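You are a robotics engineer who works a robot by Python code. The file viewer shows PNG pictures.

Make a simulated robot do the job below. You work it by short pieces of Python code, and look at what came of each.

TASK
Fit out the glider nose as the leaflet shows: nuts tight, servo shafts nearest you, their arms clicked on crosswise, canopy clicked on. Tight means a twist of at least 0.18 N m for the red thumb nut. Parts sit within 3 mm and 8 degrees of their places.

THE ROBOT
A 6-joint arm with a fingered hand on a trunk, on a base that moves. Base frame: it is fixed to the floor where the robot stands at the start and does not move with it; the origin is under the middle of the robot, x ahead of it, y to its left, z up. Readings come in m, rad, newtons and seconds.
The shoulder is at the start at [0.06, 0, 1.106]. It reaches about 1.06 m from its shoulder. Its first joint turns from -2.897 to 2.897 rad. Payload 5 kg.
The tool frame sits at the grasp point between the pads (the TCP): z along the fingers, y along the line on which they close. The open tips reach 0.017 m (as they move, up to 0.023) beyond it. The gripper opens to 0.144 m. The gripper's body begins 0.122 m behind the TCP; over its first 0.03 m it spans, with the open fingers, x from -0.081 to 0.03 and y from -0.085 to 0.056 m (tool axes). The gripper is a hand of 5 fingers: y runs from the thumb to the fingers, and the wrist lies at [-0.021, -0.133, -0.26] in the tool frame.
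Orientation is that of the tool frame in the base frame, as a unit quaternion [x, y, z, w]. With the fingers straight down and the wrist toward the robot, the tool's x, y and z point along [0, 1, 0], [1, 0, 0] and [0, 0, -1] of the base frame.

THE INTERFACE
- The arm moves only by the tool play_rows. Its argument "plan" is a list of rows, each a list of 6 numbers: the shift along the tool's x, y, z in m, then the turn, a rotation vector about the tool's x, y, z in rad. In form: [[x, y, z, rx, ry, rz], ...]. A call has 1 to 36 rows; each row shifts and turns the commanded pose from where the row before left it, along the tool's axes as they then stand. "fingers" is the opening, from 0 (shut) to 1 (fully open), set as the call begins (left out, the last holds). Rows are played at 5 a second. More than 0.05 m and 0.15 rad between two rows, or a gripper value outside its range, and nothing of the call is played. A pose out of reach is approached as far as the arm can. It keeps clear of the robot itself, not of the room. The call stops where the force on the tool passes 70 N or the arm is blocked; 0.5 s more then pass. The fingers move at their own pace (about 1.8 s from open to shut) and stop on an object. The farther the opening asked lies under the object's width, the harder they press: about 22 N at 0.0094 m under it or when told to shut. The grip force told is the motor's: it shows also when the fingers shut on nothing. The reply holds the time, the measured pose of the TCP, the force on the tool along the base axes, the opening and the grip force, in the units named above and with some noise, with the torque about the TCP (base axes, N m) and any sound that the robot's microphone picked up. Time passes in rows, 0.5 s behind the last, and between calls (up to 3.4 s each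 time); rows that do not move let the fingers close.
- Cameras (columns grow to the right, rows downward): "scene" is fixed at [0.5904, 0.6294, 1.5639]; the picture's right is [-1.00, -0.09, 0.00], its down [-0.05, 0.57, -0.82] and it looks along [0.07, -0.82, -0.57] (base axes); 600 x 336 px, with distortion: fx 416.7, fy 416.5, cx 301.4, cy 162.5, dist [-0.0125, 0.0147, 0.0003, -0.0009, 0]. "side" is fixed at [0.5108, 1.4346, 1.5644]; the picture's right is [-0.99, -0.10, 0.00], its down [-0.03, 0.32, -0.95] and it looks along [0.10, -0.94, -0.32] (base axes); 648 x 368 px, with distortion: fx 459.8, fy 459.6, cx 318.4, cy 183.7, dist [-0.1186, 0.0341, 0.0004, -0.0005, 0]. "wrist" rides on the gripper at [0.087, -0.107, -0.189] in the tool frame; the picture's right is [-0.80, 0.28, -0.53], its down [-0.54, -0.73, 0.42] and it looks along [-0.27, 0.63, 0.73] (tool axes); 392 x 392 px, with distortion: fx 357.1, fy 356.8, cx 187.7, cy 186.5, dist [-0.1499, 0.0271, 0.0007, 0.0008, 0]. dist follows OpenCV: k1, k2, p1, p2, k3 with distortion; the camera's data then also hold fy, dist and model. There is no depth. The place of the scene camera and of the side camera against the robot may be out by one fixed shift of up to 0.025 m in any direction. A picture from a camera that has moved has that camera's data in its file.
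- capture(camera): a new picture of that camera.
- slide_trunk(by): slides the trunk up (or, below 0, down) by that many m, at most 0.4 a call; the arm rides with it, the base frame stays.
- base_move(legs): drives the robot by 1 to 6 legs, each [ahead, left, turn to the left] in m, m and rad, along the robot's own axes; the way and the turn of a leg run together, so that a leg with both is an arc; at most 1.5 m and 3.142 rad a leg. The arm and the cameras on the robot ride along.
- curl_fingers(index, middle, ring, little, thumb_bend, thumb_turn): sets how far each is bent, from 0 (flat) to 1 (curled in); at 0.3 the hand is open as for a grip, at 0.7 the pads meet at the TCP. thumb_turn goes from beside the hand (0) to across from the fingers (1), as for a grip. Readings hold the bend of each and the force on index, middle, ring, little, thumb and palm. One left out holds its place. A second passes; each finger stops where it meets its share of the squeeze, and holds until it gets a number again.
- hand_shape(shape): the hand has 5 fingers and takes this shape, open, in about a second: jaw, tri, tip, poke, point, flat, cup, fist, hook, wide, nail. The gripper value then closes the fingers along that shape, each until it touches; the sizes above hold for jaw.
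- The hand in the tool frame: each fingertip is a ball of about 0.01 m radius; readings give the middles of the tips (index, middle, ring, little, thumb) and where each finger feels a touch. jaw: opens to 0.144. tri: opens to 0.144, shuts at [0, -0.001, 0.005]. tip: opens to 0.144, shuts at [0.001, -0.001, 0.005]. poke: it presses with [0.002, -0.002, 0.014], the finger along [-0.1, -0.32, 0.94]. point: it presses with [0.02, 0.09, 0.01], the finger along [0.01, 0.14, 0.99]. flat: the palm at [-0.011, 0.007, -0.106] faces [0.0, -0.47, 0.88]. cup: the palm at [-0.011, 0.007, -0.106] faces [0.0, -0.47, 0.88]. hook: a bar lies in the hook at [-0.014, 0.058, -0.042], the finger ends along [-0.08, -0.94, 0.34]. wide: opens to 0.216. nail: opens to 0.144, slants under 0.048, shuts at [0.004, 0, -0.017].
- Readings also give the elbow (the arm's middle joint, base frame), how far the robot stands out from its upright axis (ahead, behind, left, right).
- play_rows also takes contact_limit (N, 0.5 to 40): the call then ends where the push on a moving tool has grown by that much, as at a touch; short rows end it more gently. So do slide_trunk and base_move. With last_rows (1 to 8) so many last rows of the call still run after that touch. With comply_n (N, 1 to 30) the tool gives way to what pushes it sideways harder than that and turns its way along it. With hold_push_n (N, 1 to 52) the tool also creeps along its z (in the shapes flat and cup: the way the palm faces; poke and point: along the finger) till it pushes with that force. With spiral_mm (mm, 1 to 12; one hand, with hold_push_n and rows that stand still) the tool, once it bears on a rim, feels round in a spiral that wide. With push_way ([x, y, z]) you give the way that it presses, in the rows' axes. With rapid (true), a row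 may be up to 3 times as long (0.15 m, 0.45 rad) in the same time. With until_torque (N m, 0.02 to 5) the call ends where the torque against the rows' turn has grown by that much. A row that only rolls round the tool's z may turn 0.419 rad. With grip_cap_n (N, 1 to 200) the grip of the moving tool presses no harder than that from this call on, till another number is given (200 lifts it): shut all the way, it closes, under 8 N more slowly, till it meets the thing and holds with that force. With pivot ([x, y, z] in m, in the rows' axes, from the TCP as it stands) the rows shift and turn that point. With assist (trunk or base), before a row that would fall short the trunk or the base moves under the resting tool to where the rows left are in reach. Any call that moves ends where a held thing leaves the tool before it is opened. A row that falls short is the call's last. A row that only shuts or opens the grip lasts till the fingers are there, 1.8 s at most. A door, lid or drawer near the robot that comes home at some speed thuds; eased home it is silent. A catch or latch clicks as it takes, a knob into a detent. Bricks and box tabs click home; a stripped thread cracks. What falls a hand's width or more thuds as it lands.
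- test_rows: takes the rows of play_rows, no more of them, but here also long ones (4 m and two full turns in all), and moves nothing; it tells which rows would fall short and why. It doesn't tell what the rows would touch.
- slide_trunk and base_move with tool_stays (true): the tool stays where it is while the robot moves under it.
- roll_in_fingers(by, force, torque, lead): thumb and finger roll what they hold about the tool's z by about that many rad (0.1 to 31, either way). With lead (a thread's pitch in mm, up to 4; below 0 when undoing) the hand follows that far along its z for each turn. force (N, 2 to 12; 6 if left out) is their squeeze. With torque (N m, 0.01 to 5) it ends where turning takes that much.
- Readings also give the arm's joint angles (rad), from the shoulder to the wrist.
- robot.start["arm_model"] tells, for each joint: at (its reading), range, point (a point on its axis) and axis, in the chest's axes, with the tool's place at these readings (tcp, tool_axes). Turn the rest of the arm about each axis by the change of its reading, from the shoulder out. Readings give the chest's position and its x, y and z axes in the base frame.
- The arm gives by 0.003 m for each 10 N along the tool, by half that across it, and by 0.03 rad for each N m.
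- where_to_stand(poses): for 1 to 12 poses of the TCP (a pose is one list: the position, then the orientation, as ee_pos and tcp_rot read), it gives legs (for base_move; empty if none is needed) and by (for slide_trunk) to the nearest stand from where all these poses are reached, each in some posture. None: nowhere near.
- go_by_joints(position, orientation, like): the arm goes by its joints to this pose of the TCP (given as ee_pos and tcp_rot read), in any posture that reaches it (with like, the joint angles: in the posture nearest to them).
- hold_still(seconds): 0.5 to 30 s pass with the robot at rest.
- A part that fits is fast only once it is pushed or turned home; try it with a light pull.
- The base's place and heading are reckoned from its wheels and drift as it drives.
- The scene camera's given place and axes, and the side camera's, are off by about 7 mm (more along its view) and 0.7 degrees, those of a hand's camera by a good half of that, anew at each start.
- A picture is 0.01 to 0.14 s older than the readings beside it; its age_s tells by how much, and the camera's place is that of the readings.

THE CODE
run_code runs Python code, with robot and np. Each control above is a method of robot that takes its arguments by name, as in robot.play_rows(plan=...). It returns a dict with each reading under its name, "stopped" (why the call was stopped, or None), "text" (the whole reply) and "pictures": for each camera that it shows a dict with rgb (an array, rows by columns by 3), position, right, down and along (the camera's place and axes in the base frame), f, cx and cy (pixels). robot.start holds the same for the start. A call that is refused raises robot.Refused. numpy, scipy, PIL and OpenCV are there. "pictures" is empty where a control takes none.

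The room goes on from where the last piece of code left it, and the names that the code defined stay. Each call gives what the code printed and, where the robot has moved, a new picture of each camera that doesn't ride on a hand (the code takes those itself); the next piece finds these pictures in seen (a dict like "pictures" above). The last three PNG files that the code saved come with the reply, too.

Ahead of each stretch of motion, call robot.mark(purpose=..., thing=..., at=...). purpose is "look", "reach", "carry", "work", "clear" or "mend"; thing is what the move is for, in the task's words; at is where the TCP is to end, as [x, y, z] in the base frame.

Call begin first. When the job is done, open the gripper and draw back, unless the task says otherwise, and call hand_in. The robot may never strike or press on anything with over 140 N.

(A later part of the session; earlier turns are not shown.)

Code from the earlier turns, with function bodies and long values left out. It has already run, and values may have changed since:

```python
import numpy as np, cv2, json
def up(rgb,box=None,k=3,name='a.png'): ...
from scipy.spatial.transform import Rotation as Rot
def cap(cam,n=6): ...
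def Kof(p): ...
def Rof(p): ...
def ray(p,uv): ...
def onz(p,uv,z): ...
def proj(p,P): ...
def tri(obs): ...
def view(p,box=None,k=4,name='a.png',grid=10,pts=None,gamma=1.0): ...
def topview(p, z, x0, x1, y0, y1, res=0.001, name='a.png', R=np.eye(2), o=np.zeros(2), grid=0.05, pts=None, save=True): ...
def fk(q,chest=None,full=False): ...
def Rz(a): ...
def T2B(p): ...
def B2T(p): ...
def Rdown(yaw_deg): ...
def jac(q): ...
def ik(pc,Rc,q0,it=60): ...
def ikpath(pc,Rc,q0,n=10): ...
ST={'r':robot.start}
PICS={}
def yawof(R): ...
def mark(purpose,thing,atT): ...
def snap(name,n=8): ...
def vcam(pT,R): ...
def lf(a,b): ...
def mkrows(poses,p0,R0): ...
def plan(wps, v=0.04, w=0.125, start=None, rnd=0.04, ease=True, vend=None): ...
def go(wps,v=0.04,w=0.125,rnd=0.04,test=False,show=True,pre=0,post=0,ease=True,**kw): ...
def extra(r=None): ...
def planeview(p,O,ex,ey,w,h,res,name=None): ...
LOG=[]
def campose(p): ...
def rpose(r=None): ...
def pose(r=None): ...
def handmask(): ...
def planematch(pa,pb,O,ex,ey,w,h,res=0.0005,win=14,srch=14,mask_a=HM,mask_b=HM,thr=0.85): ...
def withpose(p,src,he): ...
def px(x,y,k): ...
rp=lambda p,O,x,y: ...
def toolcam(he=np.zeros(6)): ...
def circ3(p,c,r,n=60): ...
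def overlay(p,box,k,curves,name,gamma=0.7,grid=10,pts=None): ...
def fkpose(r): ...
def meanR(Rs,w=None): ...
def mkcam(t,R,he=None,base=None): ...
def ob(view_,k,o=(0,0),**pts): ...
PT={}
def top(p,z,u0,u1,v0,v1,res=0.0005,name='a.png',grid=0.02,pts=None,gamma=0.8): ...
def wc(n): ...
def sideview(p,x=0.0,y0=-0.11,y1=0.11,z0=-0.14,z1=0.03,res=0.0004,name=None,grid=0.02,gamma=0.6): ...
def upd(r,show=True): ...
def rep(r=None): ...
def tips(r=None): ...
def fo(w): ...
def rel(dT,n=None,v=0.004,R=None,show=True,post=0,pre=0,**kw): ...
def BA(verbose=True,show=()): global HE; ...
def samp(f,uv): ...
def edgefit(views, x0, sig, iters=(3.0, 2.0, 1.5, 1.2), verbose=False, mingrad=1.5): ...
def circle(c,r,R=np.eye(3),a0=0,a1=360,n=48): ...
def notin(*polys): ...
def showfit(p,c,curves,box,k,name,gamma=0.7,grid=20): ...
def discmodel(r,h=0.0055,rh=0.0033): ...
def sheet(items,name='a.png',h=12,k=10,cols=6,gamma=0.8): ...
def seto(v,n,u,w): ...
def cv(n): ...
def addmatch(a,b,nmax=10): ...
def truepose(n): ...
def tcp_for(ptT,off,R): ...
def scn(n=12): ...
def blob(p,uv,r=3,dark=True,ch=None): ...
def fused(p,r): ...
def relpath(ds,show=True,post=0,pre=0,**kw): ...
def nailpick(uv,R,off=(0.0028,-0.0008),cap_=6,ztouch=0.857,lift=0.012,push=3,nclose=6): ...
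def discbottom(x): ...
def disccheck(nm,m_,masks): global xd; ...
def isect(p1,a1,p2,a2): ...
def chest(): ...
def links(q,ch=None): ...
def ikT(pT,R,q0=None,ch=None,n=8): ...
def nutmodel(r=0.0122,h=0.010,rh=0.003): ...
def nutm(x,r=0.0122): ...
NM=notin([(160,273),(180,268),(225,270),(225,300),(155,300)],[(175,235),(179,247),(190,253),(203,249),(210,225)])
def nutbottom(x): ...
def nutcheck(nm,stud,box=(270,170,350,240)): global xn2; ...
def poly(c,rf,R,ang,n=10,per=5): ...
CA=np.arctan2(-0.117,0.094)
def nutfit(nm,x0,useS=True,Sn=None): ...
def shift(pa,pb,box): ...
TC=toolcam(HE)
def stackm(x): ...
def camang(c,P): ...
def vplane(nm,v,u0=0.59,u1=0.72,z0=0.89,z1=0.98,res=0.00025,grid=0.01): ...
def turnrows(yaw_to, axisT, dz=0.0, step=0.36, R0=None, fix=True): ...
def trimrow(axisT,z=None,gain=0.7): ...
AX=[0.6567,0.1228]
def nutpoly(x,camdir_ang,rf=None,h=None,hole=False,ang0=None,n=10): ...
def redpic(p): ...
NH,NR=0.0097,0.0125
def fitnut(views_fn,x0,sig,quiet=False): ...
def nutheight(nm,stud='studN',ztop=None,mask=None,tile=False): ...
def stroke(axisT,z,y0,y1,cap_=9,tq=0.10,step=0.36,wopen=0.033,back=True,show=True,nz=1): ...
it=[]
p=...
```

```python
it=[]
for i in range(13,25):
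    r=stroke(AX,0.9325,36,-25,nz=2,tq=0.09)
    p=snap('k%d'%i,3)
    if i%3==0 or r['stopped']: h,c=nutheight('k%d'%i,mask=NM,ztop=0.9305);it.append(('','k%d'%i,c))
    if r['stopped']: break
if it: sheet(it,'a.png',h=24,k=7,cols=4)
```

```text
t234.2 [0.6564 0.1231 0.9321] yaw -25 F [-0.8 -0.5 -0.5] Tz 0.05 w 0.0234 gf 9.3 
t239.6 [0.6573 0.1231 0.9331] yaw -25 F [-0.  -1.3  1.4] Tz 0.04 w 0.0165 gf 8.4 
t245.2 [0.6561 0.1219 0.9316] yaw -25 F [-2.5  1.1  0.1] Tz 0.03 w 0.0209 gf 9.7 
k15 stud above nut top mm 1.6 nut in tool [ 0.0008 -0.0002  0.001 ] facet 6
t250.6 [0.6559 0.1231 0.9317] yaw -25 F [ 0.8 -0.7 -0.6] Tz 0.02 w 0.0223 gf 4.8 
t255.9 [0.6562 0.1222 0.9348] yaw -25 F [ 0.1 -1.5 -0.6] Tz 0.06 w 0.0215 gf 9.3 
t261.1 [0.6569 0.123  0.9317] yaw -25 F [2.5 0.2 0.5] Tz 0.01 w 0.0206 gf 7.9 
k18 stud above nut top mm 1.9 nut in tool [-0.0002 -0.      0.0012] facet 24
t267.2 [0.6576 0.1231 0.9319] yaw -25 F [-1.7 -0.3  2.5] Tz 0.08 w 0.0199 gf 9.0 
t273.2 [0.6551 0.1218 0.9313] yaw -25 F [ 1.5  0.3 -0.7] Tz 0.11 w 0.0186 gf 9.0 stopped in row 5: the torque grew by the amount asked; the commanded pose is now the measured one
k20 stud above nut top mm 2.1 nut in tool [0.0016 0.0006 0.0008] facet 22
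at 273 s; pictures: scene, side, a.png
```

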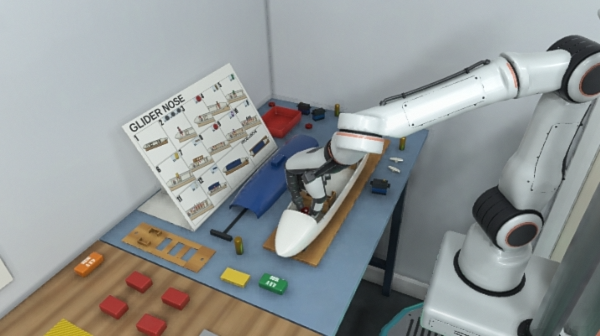

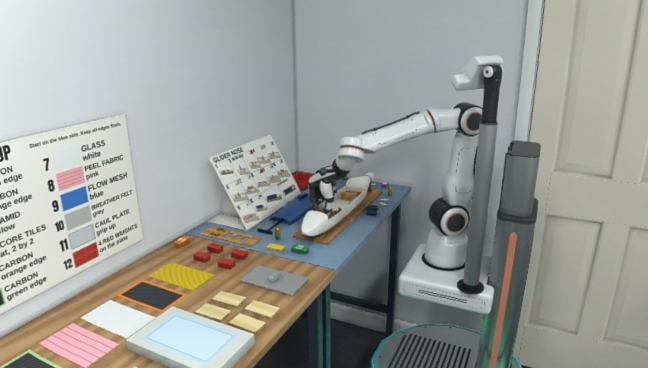

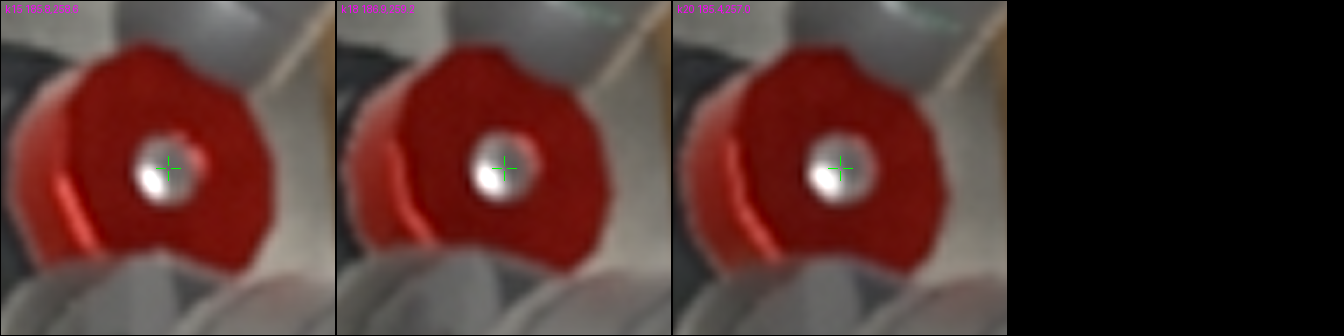

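```python
print(ST['r']['touch'])
r=upd(robot.play_rows(plan=[[0.]*6]+turnrows(32,AX,step=0.41)+[trimrow(AX,0.9315)],fingers=fo(0.033)))
r=upd(robot.play_rows(plan=[[0.]*6]*4,fingers=0.0,grip_cap_n=20))
p=snap('t0',4);nutheight('t0',mask=NM,ztop=0.9305)
r=upd(robot.play_rows(plan=[[0,0,0,0,0,0.045]]*20,until_torque=0.23));tips()
p=snap('t1',4);nutheight('t1',mask=NM,ztop=0.9305)
sheet([('',n,(186,260)) for n in('t0','t1')],'a.png',h=32,k=8,cols=2)
```

```text
[[0.0004, 0.0131, 0.0061], None, None, None, [-0.0002, -0.0111, 0.0043]]
t275.7 T [0.6547 0.1232 0.9325] yaw 32.0 z [ 0.004 -0.001] F [0.3 1.6 0. ] Tq [0.02 0.03 0.01] w 0.033 gf 0.0 ff [0.1, 0.0, 0.0, 0.0, 0.0, 0.0] 
t277.6 T [0.6543 0.1233 0.9318] yaw 31.8 z [0.002 0.003] F [ 0.5 -0.4  0.1] Tq [-0.02 -0.01 -0.02] w 0.0219 gf 20.5 ff [17.6, 0.0, 0.0, 0.1, 17.7, 0.1] 
    ['mean force: [0.01, -0.16, 0.17]', 'touch: [[0.0006, 0.0143, 0.005], -, -, -, [0.0004, -0.0105, 0.004]]']
t0 stud above nut top mm 1.9 nut in tool [-0.0012  0.0022  0.0013] facet 22
t283.3 T [0.6541 0.1241 0.9319] yaw -9.1 z [0.008 0.004] F [-0.1 -0.9  0.8] Tq [ 0.02 -0.05  0.27] w 0.0196 gf 19.0 ff [19.4, 0.0, 0.0, 0.0, 19.8, 0.0] STOP:stopped in row 17: the torque grew by the amount asked; the commanded pose is now the measured one
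    ['touch: [[0.0006, 0.0139, 0.0062], -, -, -, [0.0025, -0.011, 0.0042]]', 'stopped in row 17: the torque grew by the amount asked; the commanded pose is now the measured one']
tips [0.0017, 0.0201, 0.0066] [-0.0002, -0.0189, 0.0043] mid [-0.0135, -0.0026, -0.0831]
t1 stud above nut top mm 1.7 nut in tool [-0.0005  0.002   0.0014] facet 23
at 283 s; pictures: scene, side, a.png
```

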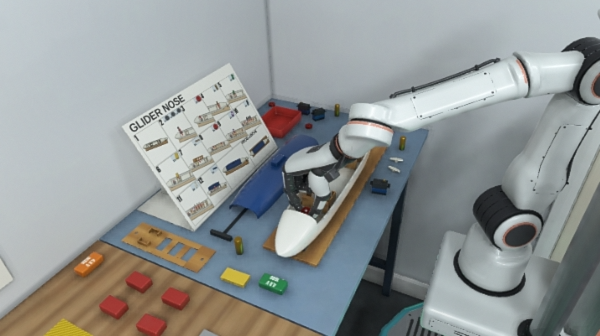

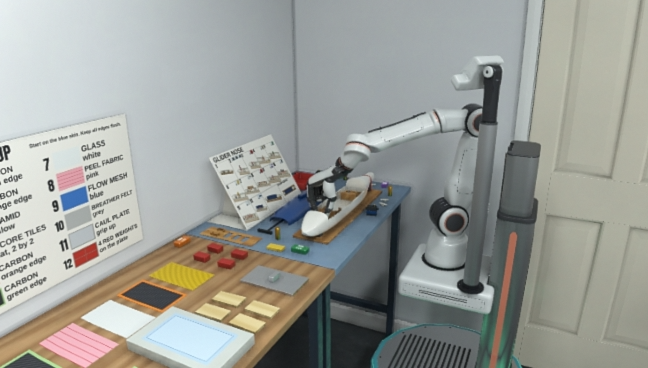

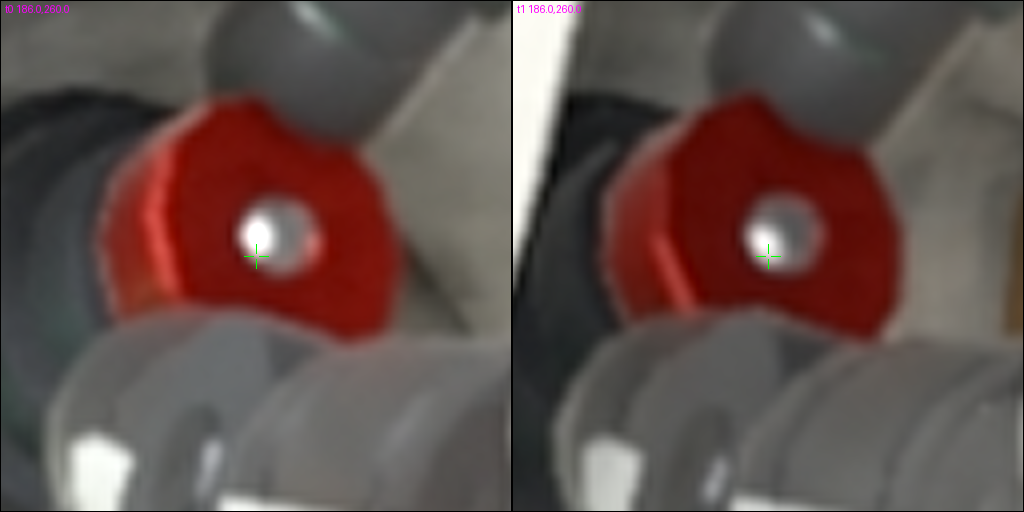

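```python
mark('clear','red thumb nut',[0.655,0.124,0.985])
r=relpath([[0,0,0.003],[0,0,0.01],[0,0,0.018],[0,0,0.016],[0,0,0.006]],pre=1,fingers=fo(0.033))
p=snap('t2',10);c=wc('t2');nutheight('t2',ztop=0.9305)
curves=[circle(T2B([*PT['studN'][:2],z]),r_,n=50) for z,r_ in((0.9195,0.014),(0.9205,0.0128),(0.9305,0.0128),(PT['studN'][2],0.0025))]
overlay(p,(110,245,190,315),11,[proj(c,L) for L in curves],'a.png',0.55,20)
mark('reach','brass slug',[0.7665,0.2503,0.904])
r=go([([0.74,0.215,0.99],Rdown(0)),([0.7675,0.2503,0.965],None),([0.7675,0.2503,0.935],None)],v=0.03,rnd=0.02,fingers=fo(0.032))
p=snap('b1');view(p,None,2.5,'b.png',20);top('b1',0.9065,0.72,0.82,0.20,0.30,0.00015,'c.png',grid=0.01)
```

```text
t285.8 T [0.6548 0.1245 0.9856] yaw -9.5 z [0.009 0.004] F [ 0.6  0.5 -0.5] Tq [-0.    0.03 -0.03] w 0.0338 gf 0.1 ff [0.1, 0.0, 0.1, 0.1, 0.1, 0.0] 
t2 stud above nut top mm 2.8 nut in tool [-0.001   0.0016  0.0552] facet 23
t287.9 T [0.766  0.252  0.9344] yaw 0.0 z [-0.001 -0.   ] F [ 0.8 -0.4  0.4] Tq [ 0.   -0.01 -0.01] w 0.0326 gf 0.0 ff [0.1, 0.0, 0.0, 0.0, 0.0, 0.1]
at 288 s; pictures: scene, side, a.png, b.png, c.png
```

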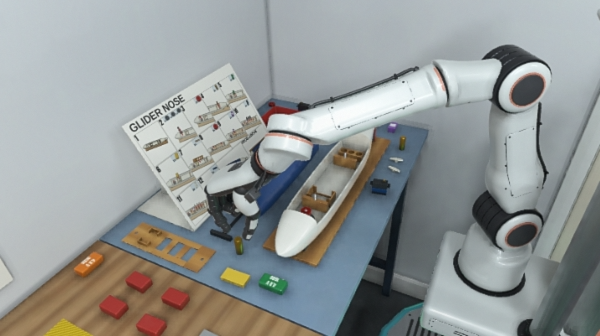

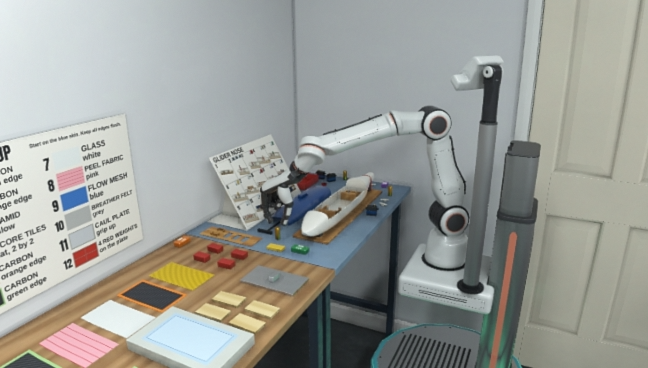

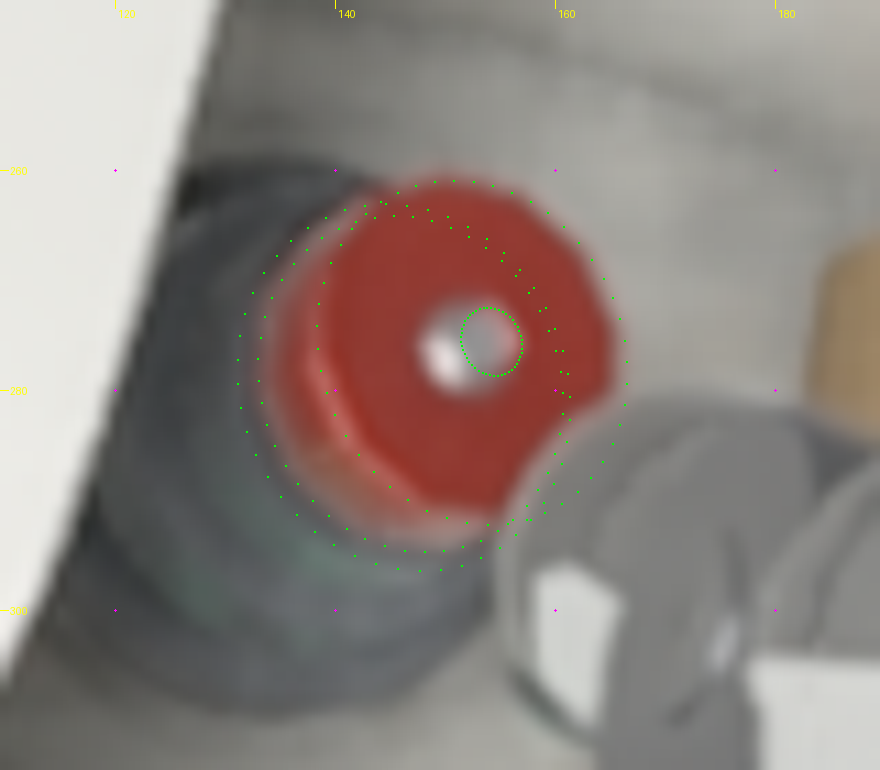

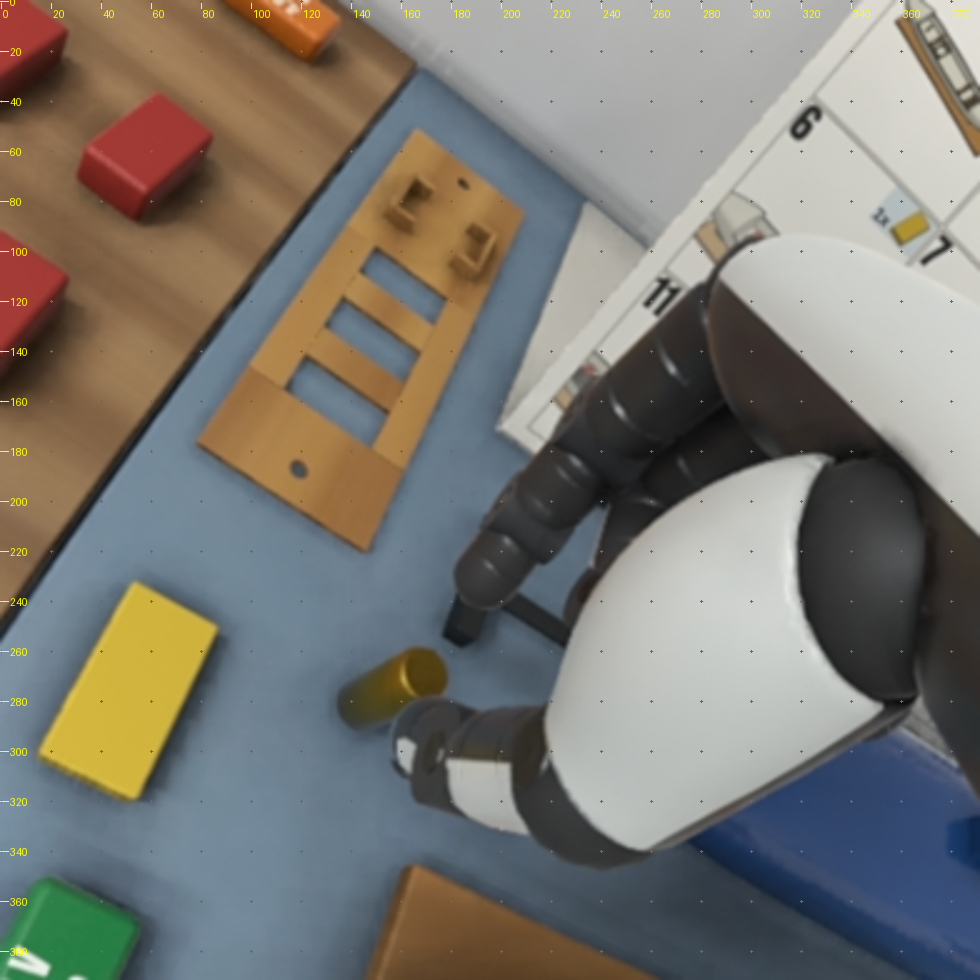

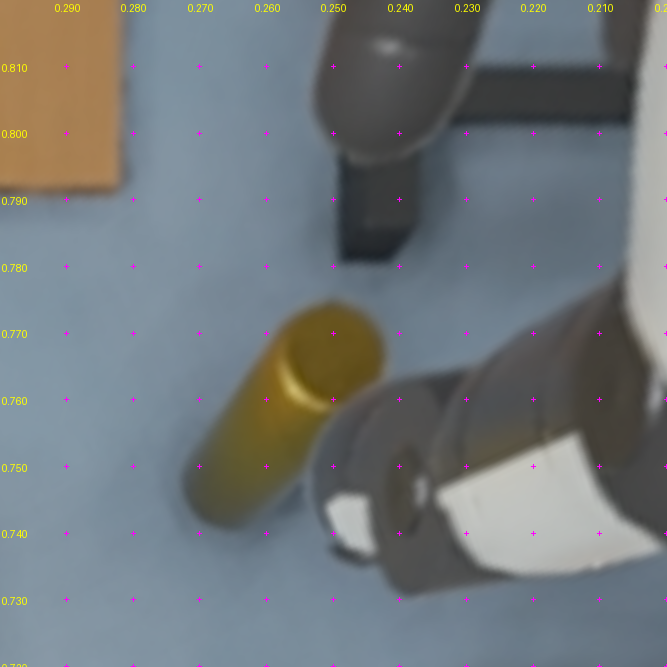

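```python
def tippick(uv,R,zc,cap_=10,off=(0.0005,-0.001),lift=0.03,limit=4,nclose=4):
    t=tcp_for([uv[0],uv[1],zc],[off[0],off[1],0.005],R)
    p,_=pose();p=B2T(p)
    mid=np.r_[t[:2],min(p[2]-0.003,t[2]+0.022)]
    r=go([(mid,R),(t,R)],v=0.01,rnd=0.006,show=False)
    r=upd(robot.play_rows(plan=[[0.]*6]*nclose,fingers=0.0,grip_cap_n=cap_));tips()
    if lift: r=relpath([[0,0,0.003],[0,0,0.007]]+[[0,0,0.01]]*int(round((lift-0.01)/0.01)));tips()
    return r
r=tippick((0.7668,0.250),Rdown(0),0.899,lift=0.02)
p=snap('b2');view(p,(120,215,230,325),7,'a.png',20,gamma=0.6);view(scn(),(205,195,275,265),10,'b.png',gamma=0.7)
```

```text
t291.8 T [0.7698 0.2483 0.9042] yaw 0.1 z [ 0. -0.] F [0.7 0.7 0. ] Tq [-0.   -0.02  0.  ] w 0.0144 gf 9.8 ff [9.2, 0.0, 0.1, 0.1, 9.2, 0.0] 
    ['mean force: [-0.03, 0.26, 0.07]', 'touch: [[0.0021, 0.0071, 0.0045], -, -, -, [0.0004, -0.0109, 0.0045]]']
tips [0.0004, 0.0139, 0.0057] [0.001, -0.02, 0.004] mid [-0.0113, -0.0062, -0.0787]
t292.9 T [0.7697 0.2485 0.9257] yaw 0.0 z [-0.001  0.001] F [-0.  -0.4 -1. ] Tq [-0.02 -0.02 -0.02] w 0.0144 gf 10.5 ff [8.9, 0.0, 0.0, 0.0, 9.0, 0.1] 
    ['touch: [[0.0022, 0.0069, 0.0049], -, -, -, [0.0012, -0.0109, 0.0036]]']
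tips [0.0004, 0.0139, 0.0057] [0.001, -0.02, 0.004] mid [-0.0122, -0.0032, -0.0839]
at 293 s; pictures: scene, side, a.png, b.png
```

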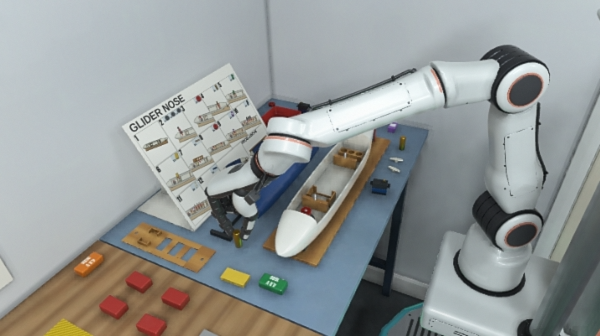

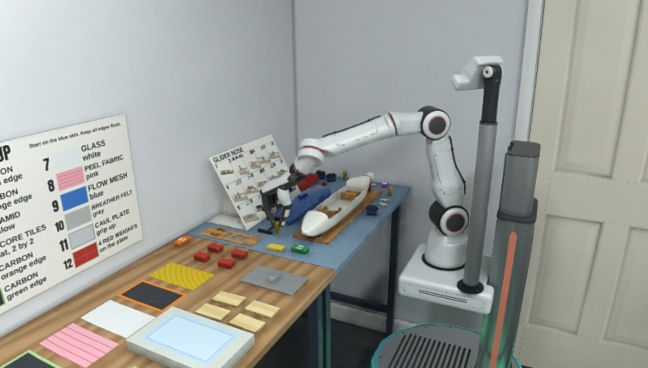

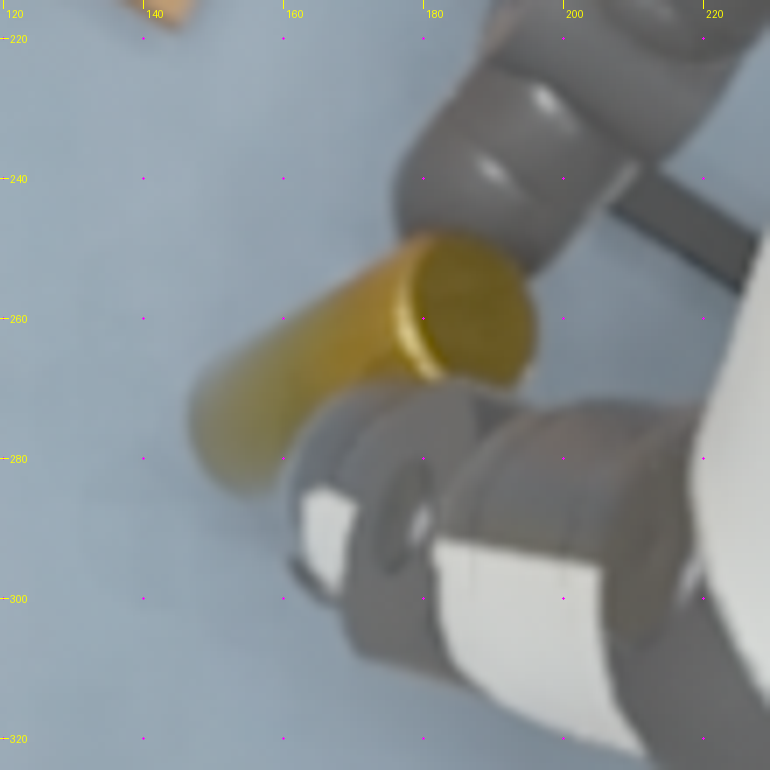

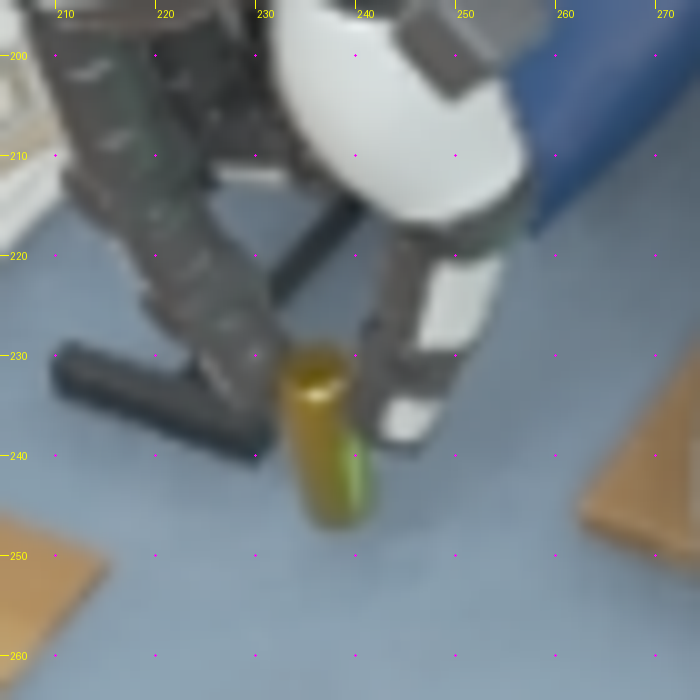

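```python
SL,SR=0.044,0.008
def slugm(x,cpos,L=SL,r=SR):
    R=Rot.from_rotvec([x[3],x[4],0]).as_matrix();c=x[:3];d=(cpos-c)@R;a=np.degrees(np.arctan2(d[1],d[0]));da=np.degrees(np.arccos(min(1,r/np.hypot(d[0],d[1]))))
    s=np.linspace(0.004,L-0.003,14)[:,None];side=lambda g:c+r*R@np.array([np.cos(np.radians(g)),np.sin(np.radians(g)),0])+s*R[:,2]
    return [circle(c+R[:,2]*0.0005,r-0.0002,R,a+100,a+260,16),circle(c+R[:,2]*(L-0.0005),r-0.0002,R,a-80,a+80,16),side(a+da),side(a-da)]
def intool(c,t,R):
    q=dict(c);q.update(position=(c['position']-t)@R,right=c['right']@R,down=c['down']@R,along=c['along']@R);return q
def slugbottom(x): return x[:3]+Rot.from_rotvec([x[3],x[4],0]).as_matrix()[:,2]*SL
SM=notin([(159,290),(162,274),(172,266),(190,265),(225,268),(225,320),(159,320)])
def slugfit(nm,x0,zs=0.0005,useS=False):
    p=PICS[nm];t,R=fused(p,p['r']);vs=[(p,TC,lambda x:slugm(x,TC['position']),SM)]
    if useS: St=intool(scn(),t,R);vs.append((St,St,lambda x:[L[::2] for L in slugm(x,St['position'])],None))
    x,tg=edgefit(vs,x0,[.002,.002,zs,.08,.08],verbose=True);return x
xs=slugfit('b2',[0.001,-0.003,-0.0026,0,0]);showfit(PICS['b2'],TC,slugm(xs,TC['position']),(135,235,210,295),9,'c.png');print(slugbottom(xs))
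def holesm(x,idx=(0,1,2)): return [circle(T2B([x[0]+(1-i)*x[3],x[1]+(1-i)*x[5],x[2]]),x[4],n=30) for i in idx]
xh,tg=edgefit([(cv('g1'),cv('g1'),holesm,None)],[0.6563,-0.1814,0.9143,0.0226,0.009,0],[.002,.002,.0003,.001,.001,.001],verbose=True)
H=[np.array([xh[0]+(1-i)*xh[3],xh[1]+(1-i)*xh[5],xh[2]]) for i in range(3)]
R0_=Rdown(0);tg_=tcp_for(H[0]+[0,0,0.008],slugbottom(xs),R0_)
mark('carry','brass slug',tg_-[0,0,0.018])
r=go([([0.76,0.235,1.01],R0_),([0.70,0.0,1.035],None),(tg_+[0,0.02,0.055],None),(tg_+[0,0,0.025],None),(tg_,None)],rnd=0.025)
def slugcheck(nm,i,idx):
    global xs
    p=snap(nm);c=wc(nm);t,R=pose();xs=slugfit(nm,xs)
    hull=cv2.convexHull(proj(TC,np.vstack(slugm(xs,TC['position'],SL+0.002,SR+0.0015))).astype(np.float32))[:,0]
    mk=notin(hull,[(157,290),(160,272),(172,264),(190,263),(392,200),(392,392),(157,392)],[(172,240),(185,215),(240,150),(300,200),(200,260)])
    m_=lambda y:holesm(np.r_[y,xh[2:]],idx);y,tg=edgefit([(p,c,m_,mk)],xh[:2],[.002,.002],verbose=True)
    hole=H[i]+np.r_[y-xh[:2],0];b=B2T(t+R@slugbottom(xs));print('slug bottom',b,'hole',hole,'axis',B2T(R@Rot.from_rotvec([xs[3],xs[4],0]).as_matrix()[:,2]))
    overlay(p,(100,220,220,340),7,[proj(c,L) for L in m_(y)]+[proj(TC,L) for L in slugm(xs,TC['position'])],'a.png',grid=20)
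    Sn=scn();overlay(Sn,(320,110,390,180),10,[proj(Sn,(L@R.T+t)[::2]) for L in slugm(xs,(Sn['position']-t)@R)],'b.png')
    return hole-b
d=slugcheck('b3',0,(0,1,2));print(d)
```

```text
fit [ 0.0018 -0.0013 -0.0027  0.0564  0.0103] sd [0.0003 0.0004 0.0005 0.0063 0.006 ] n 44 med px 0.14286435010294005
[ 0.0023 -0.0038  0.0412]
fit [ 0.6563 -0.1818  0.9143  0.023   0.0091 -0.0001] sd [0.0001 0.0001 0.0003 0.0001 0.     0.0001] n 90 med px 0.0930118345436814
t296.3 T [ 0.6812 -0.1842  0.9609] yaw 0.1 z [0.002 0.002] F [-0.6 -0.7 -0.7] Tq [-0.   -0.02  0.01] w 0.0131 gf 10.0 ff [8.2, 0.0, 0.1, 0.1, 8.1, 0.1] 
    ['touch: [[0.0023, 0.0084, 0.006], -, -, -, [0.0004, -0.0106, 0.0035]]']
fit [ 0.0017 -0.001  -0.0028  0.073   0.0253] sd [0.0003 0.0004 0.0005 0.0074 0.0063] n 42 med px 0.2311017970066918
fit [ 0.6551 -0.1812] sd [0.0001 0.0001] n 74 med px 0.0971101211075559
slug bottom [ 0.6771 -0.1813  0.9198] hole [ 0.6781 -0.1812  0.9143] axis [-0.0715  0.0266 -0.9971]
[ 0.001   0.     -0.0055]
at 296 s; pictures: scene, side, c.png, a.png, b.png
```

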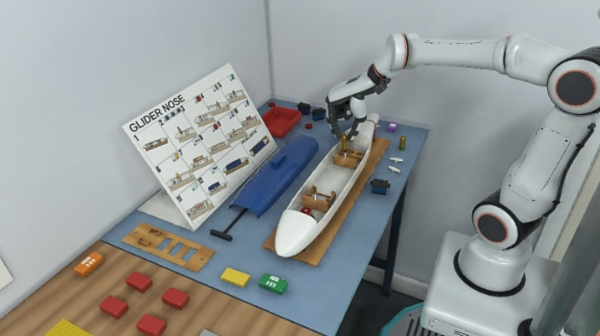

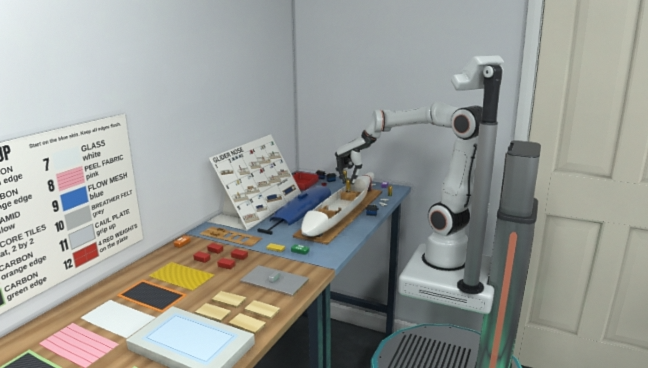

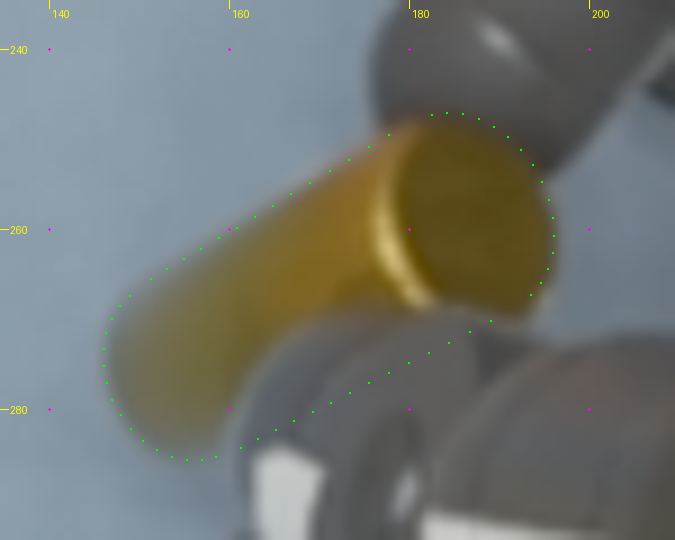

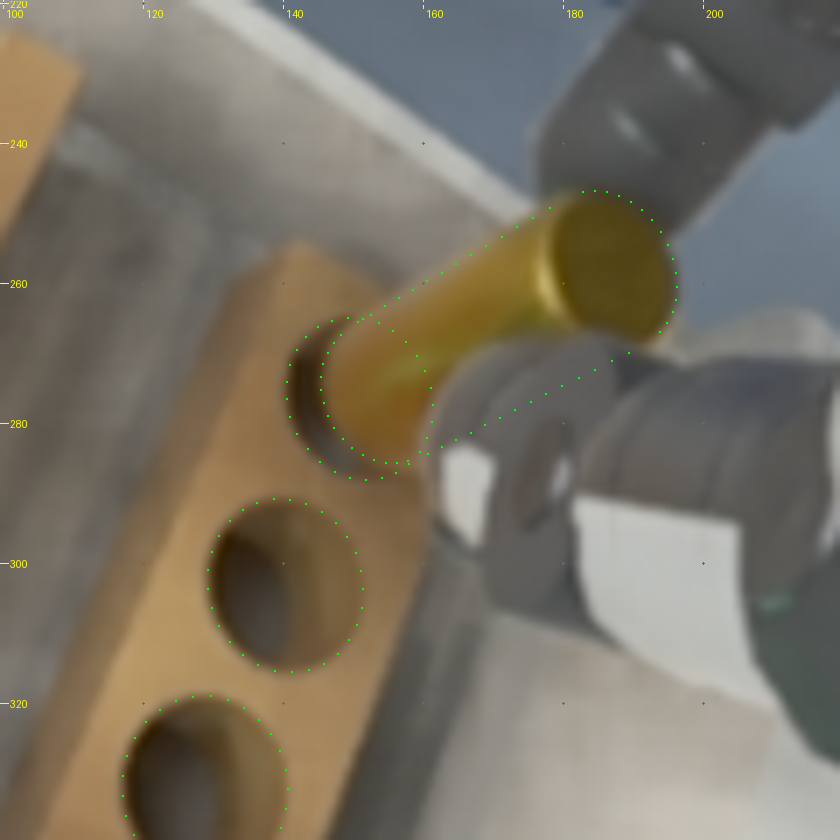

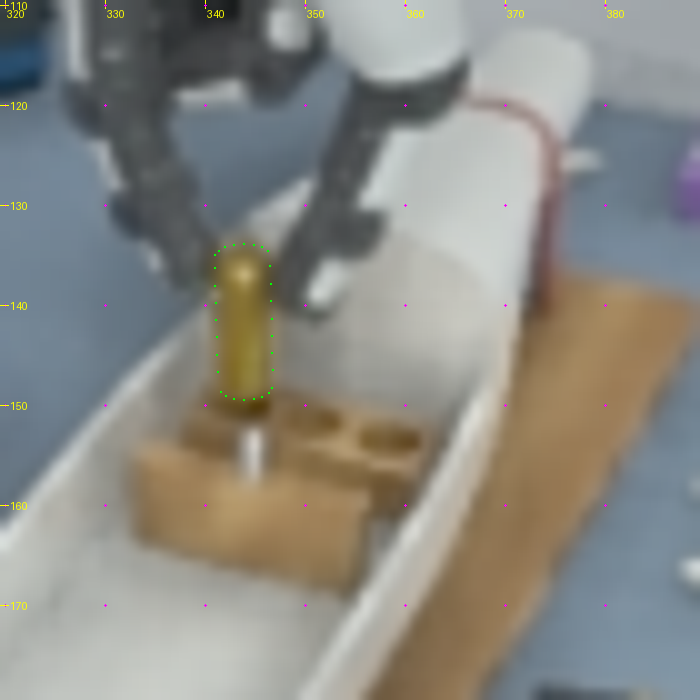

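```python
r=relpath([[0.0012,0,-0.002]]+[[-0.00008,0.00003,-0.002]]*8,contact_limit=3.5)
p=snap('b4');view(p,(100,220,220,340),7,'a.png',20,gamma=0.7)
```

```text
t297.8 T [ 0.6842 -0.1853  0.9567] yaw 0.0 z [0.001 0.001] F [-0.2 -0.6 -0.6] Tq [0.01 0.   0.02] w 0.0131 gf 9.8 ff [8.3, 0.0, 0.0, 0.0, 8.4, 0.0] STOP:stopped in row 5: the force on the tool changed by as much as was asked; the commanded pose now lies on the row's line, as far along as the tool got
    ['touch: [[0.0017, 0.0083, 0.0066], -, -, -, [0.0001, -0.0102, 0.0038]]', "stopped in row 5: the force on the tool changed by as much as was asked; the commanded pose now lies on the row's line, as far along as the tool got"]
at 298 s; pictures: scene, side, a.png
```

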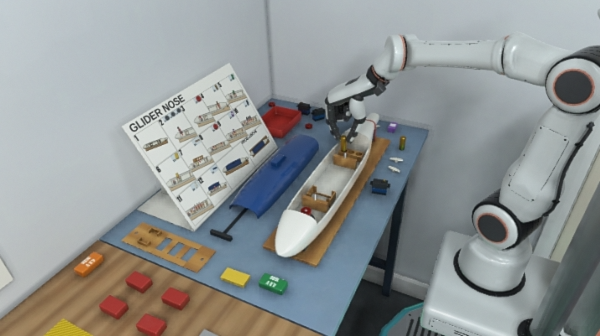

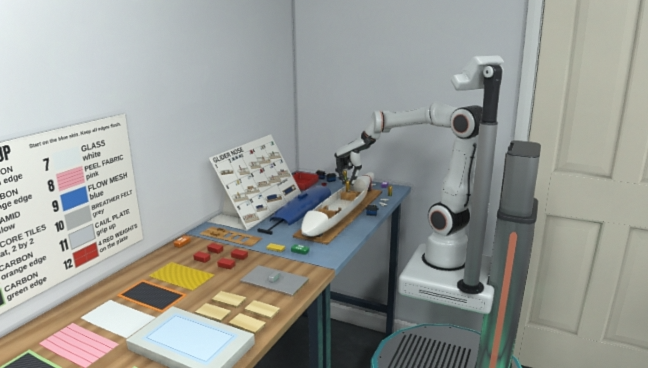

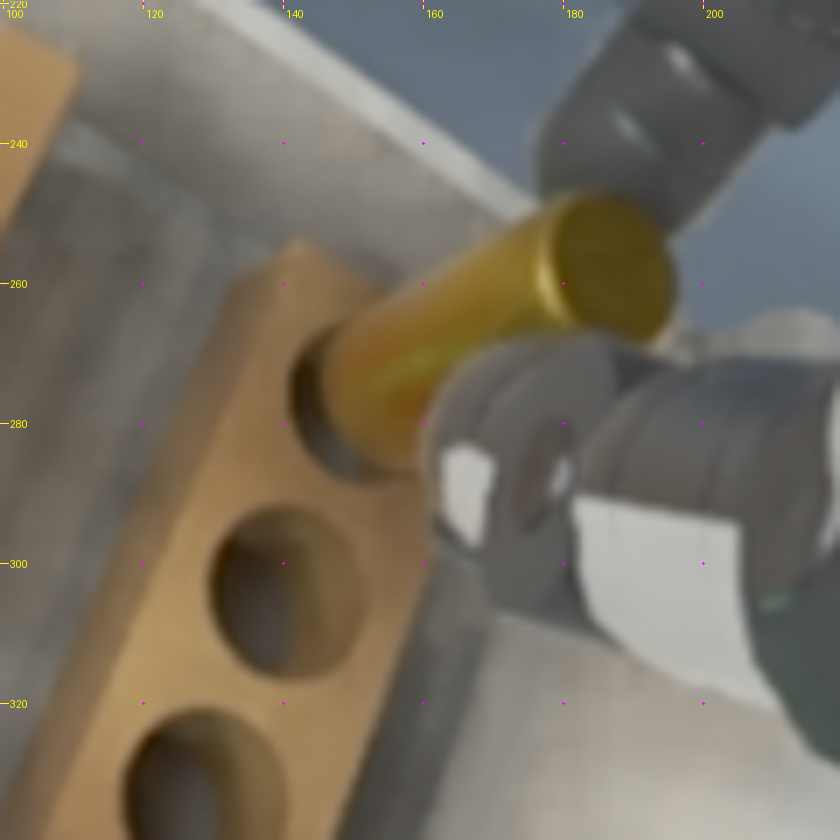

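```python
d=slugcheck('b4',0,(0,1,2));print(d)
for a,b,c in LOG[-3:]: print(B2T(a[0]),B2T(b[0]),B2T(c[0]))
print(robot.test_rows(plan=[[0.]*6])['text']);t,R=pose();print([(t+R@np.array(f)).round(4) for f in (ST['r']['fingertips'][0],ST['r']['fingertips'][4])])
```

```text
fit [ 0.0015 -0.0012 -0.0028  0.073   0.0255] sd [0.0003 0.0004 0.0005 0.0067 0.0065] n 38 med px 0.17277320468499482
fit [ 0.6558 -0.1812] sd [0.0001 0.0001] n 75 med px 0.09724845149509925
slug bottom [ 0.6798 -0.1826  0.9156] hole [ 0.6787 -0.1813  0.9143] axis [-0.0723  0.027  -0.997 ]
[-0.0011  0.0013 -0.0013]
[0.7701 0.2484 0.9251] [0.7703 0.2484 0.9258] [0.7688 0.2469 0.9257]
[ 0.6819 -0.1844  0.9597] [ 0.6816 -0.1836  0.9618] [ 0.6803 -0.1862  0.9609]
[ 0.6843 -0.1858  0.9563] [ 0.6838 -0.1848  0.9563] [ 0.6845 -0.187   0.9572]
every row is in reach
fingertips at the last pose, as now bent (base frame): [[0.59, -0.417, 0.949], [0.569, -0.423, 1.039], [0.558, -0.445, 1.048], [0.55, -0.459, 1.055], [0.558, -0.406, 0.951]]
[array([ 0.5906, -0.4167,  0.9509]), array([ 0.5584, -0.407 ,  0.9533])]
at 298 s; pictures: scene, side, a.png, b.png
```

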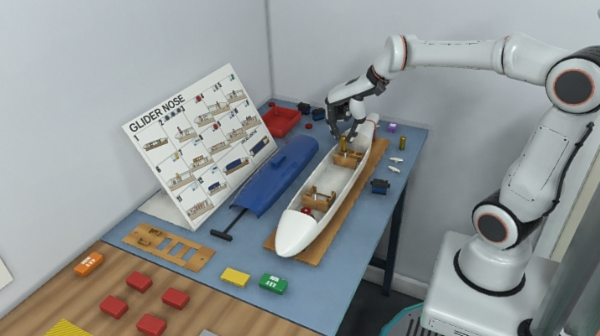

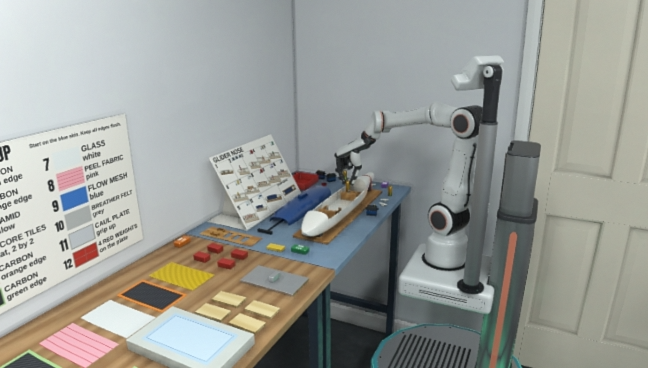

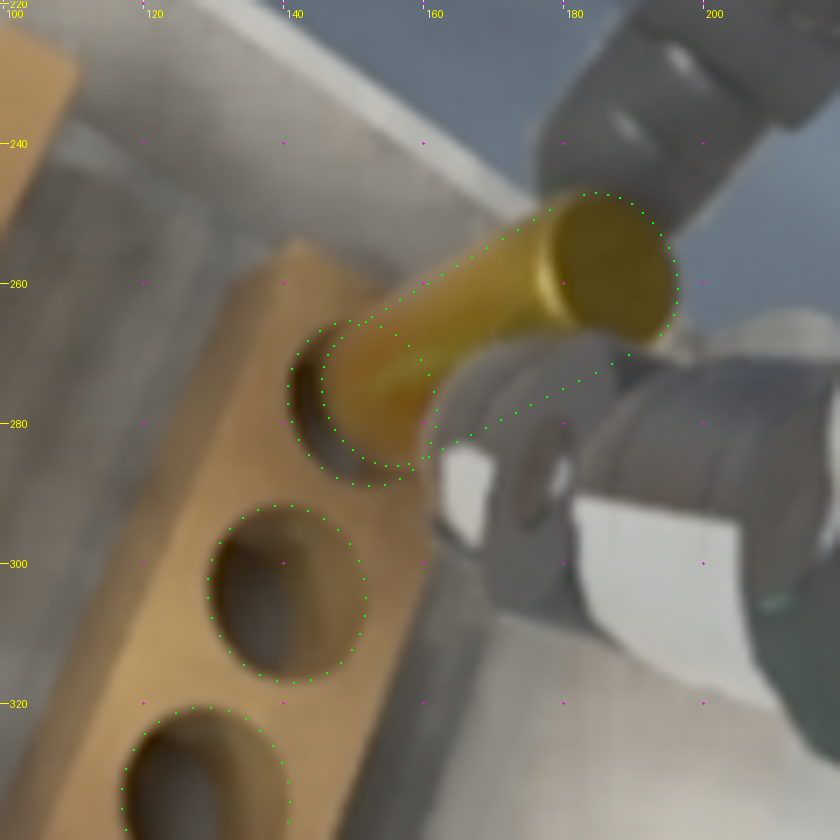

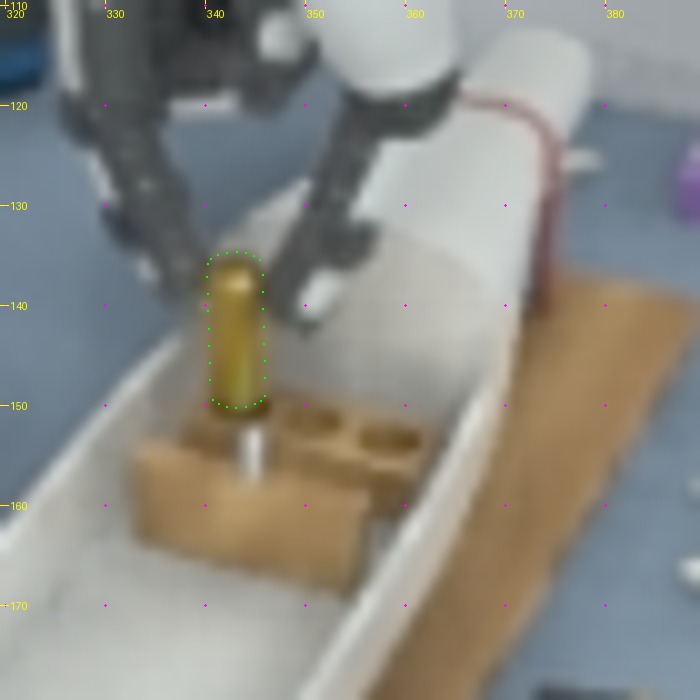

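```python
r=relpath([[-0.0008,0.0009,0.0007],[-0.0008,0.0009,0]]+[[-0.0001,0.00003,-0.002]]*7,contact_limit=3.5)
p=snap('b5');view(p,(100,220,220,340),7,'a.png',20,gamma=0.7)
```

```text
t299.4 T [ 0.6819 -0.184   0.9558] yaw 0.0 z [0.001 0.002] F [-0.3 -1.   0.3] Tq [0.02 0.01 0.02] w 0.0132 gf 10.0 ff [8.6, 0.0, 0.1, 0.1, 8.7, 0.0] STOP:stopped in row 5: the force on the tool changed by as much as was asked; the commanded pose now lies on the row's line, as far along as the tool got
    ['touch: [[0.0023, 0.007, 0.0046], -, -, -, [0.0009, -0.0105, 0.0042]]', "stopped in row 5: the force on the tool changed by as much as was asked; the commanded pose now lies on the row's line, as far along as the tool got"]
at 299 s; pictures: scene, side, a.png
```

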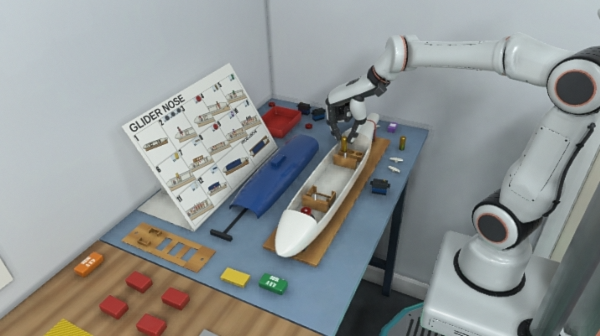

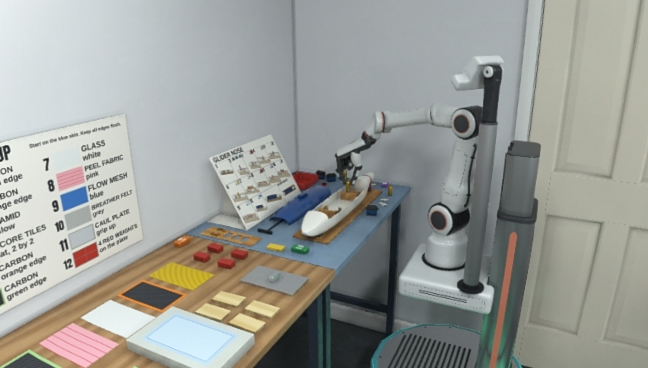

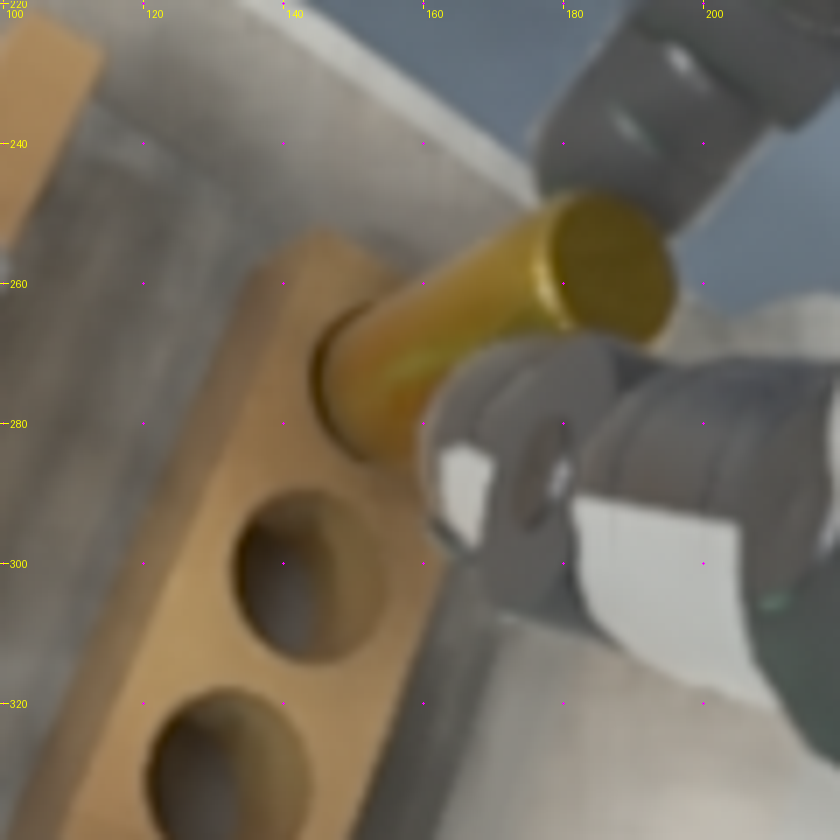

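```python
d=slugcheck('b5',0,(0,1,2));print(d)
c=wc('b5');top('b5',0.9143,0.645,0.705,-0.21,-0.15,0.00008,'c.png',grid=0.005,gamma=0.7)
```

```text
fit [ 0.0014 -0.001  -0.0029  0.0978  0.0685] sd [0.0003 0.0004 0.0005 0.0062 0.0063] n 42 med px 0.17798765099995598
fit [ 0.6559 -0.1813] sd [0.0001 0.0001] n 60 med px 0.09766133543192351
slug bottom [ 0.6766 -0.1796  0.915 ] hole [ 0.6789 -0.1813  0.9143] axis [-0.0966  0.0698 -0.9929]
[ 0.0023 -0.0017 -0.0007]
at 299 s; pictures: a.png, b.png, c.png
```

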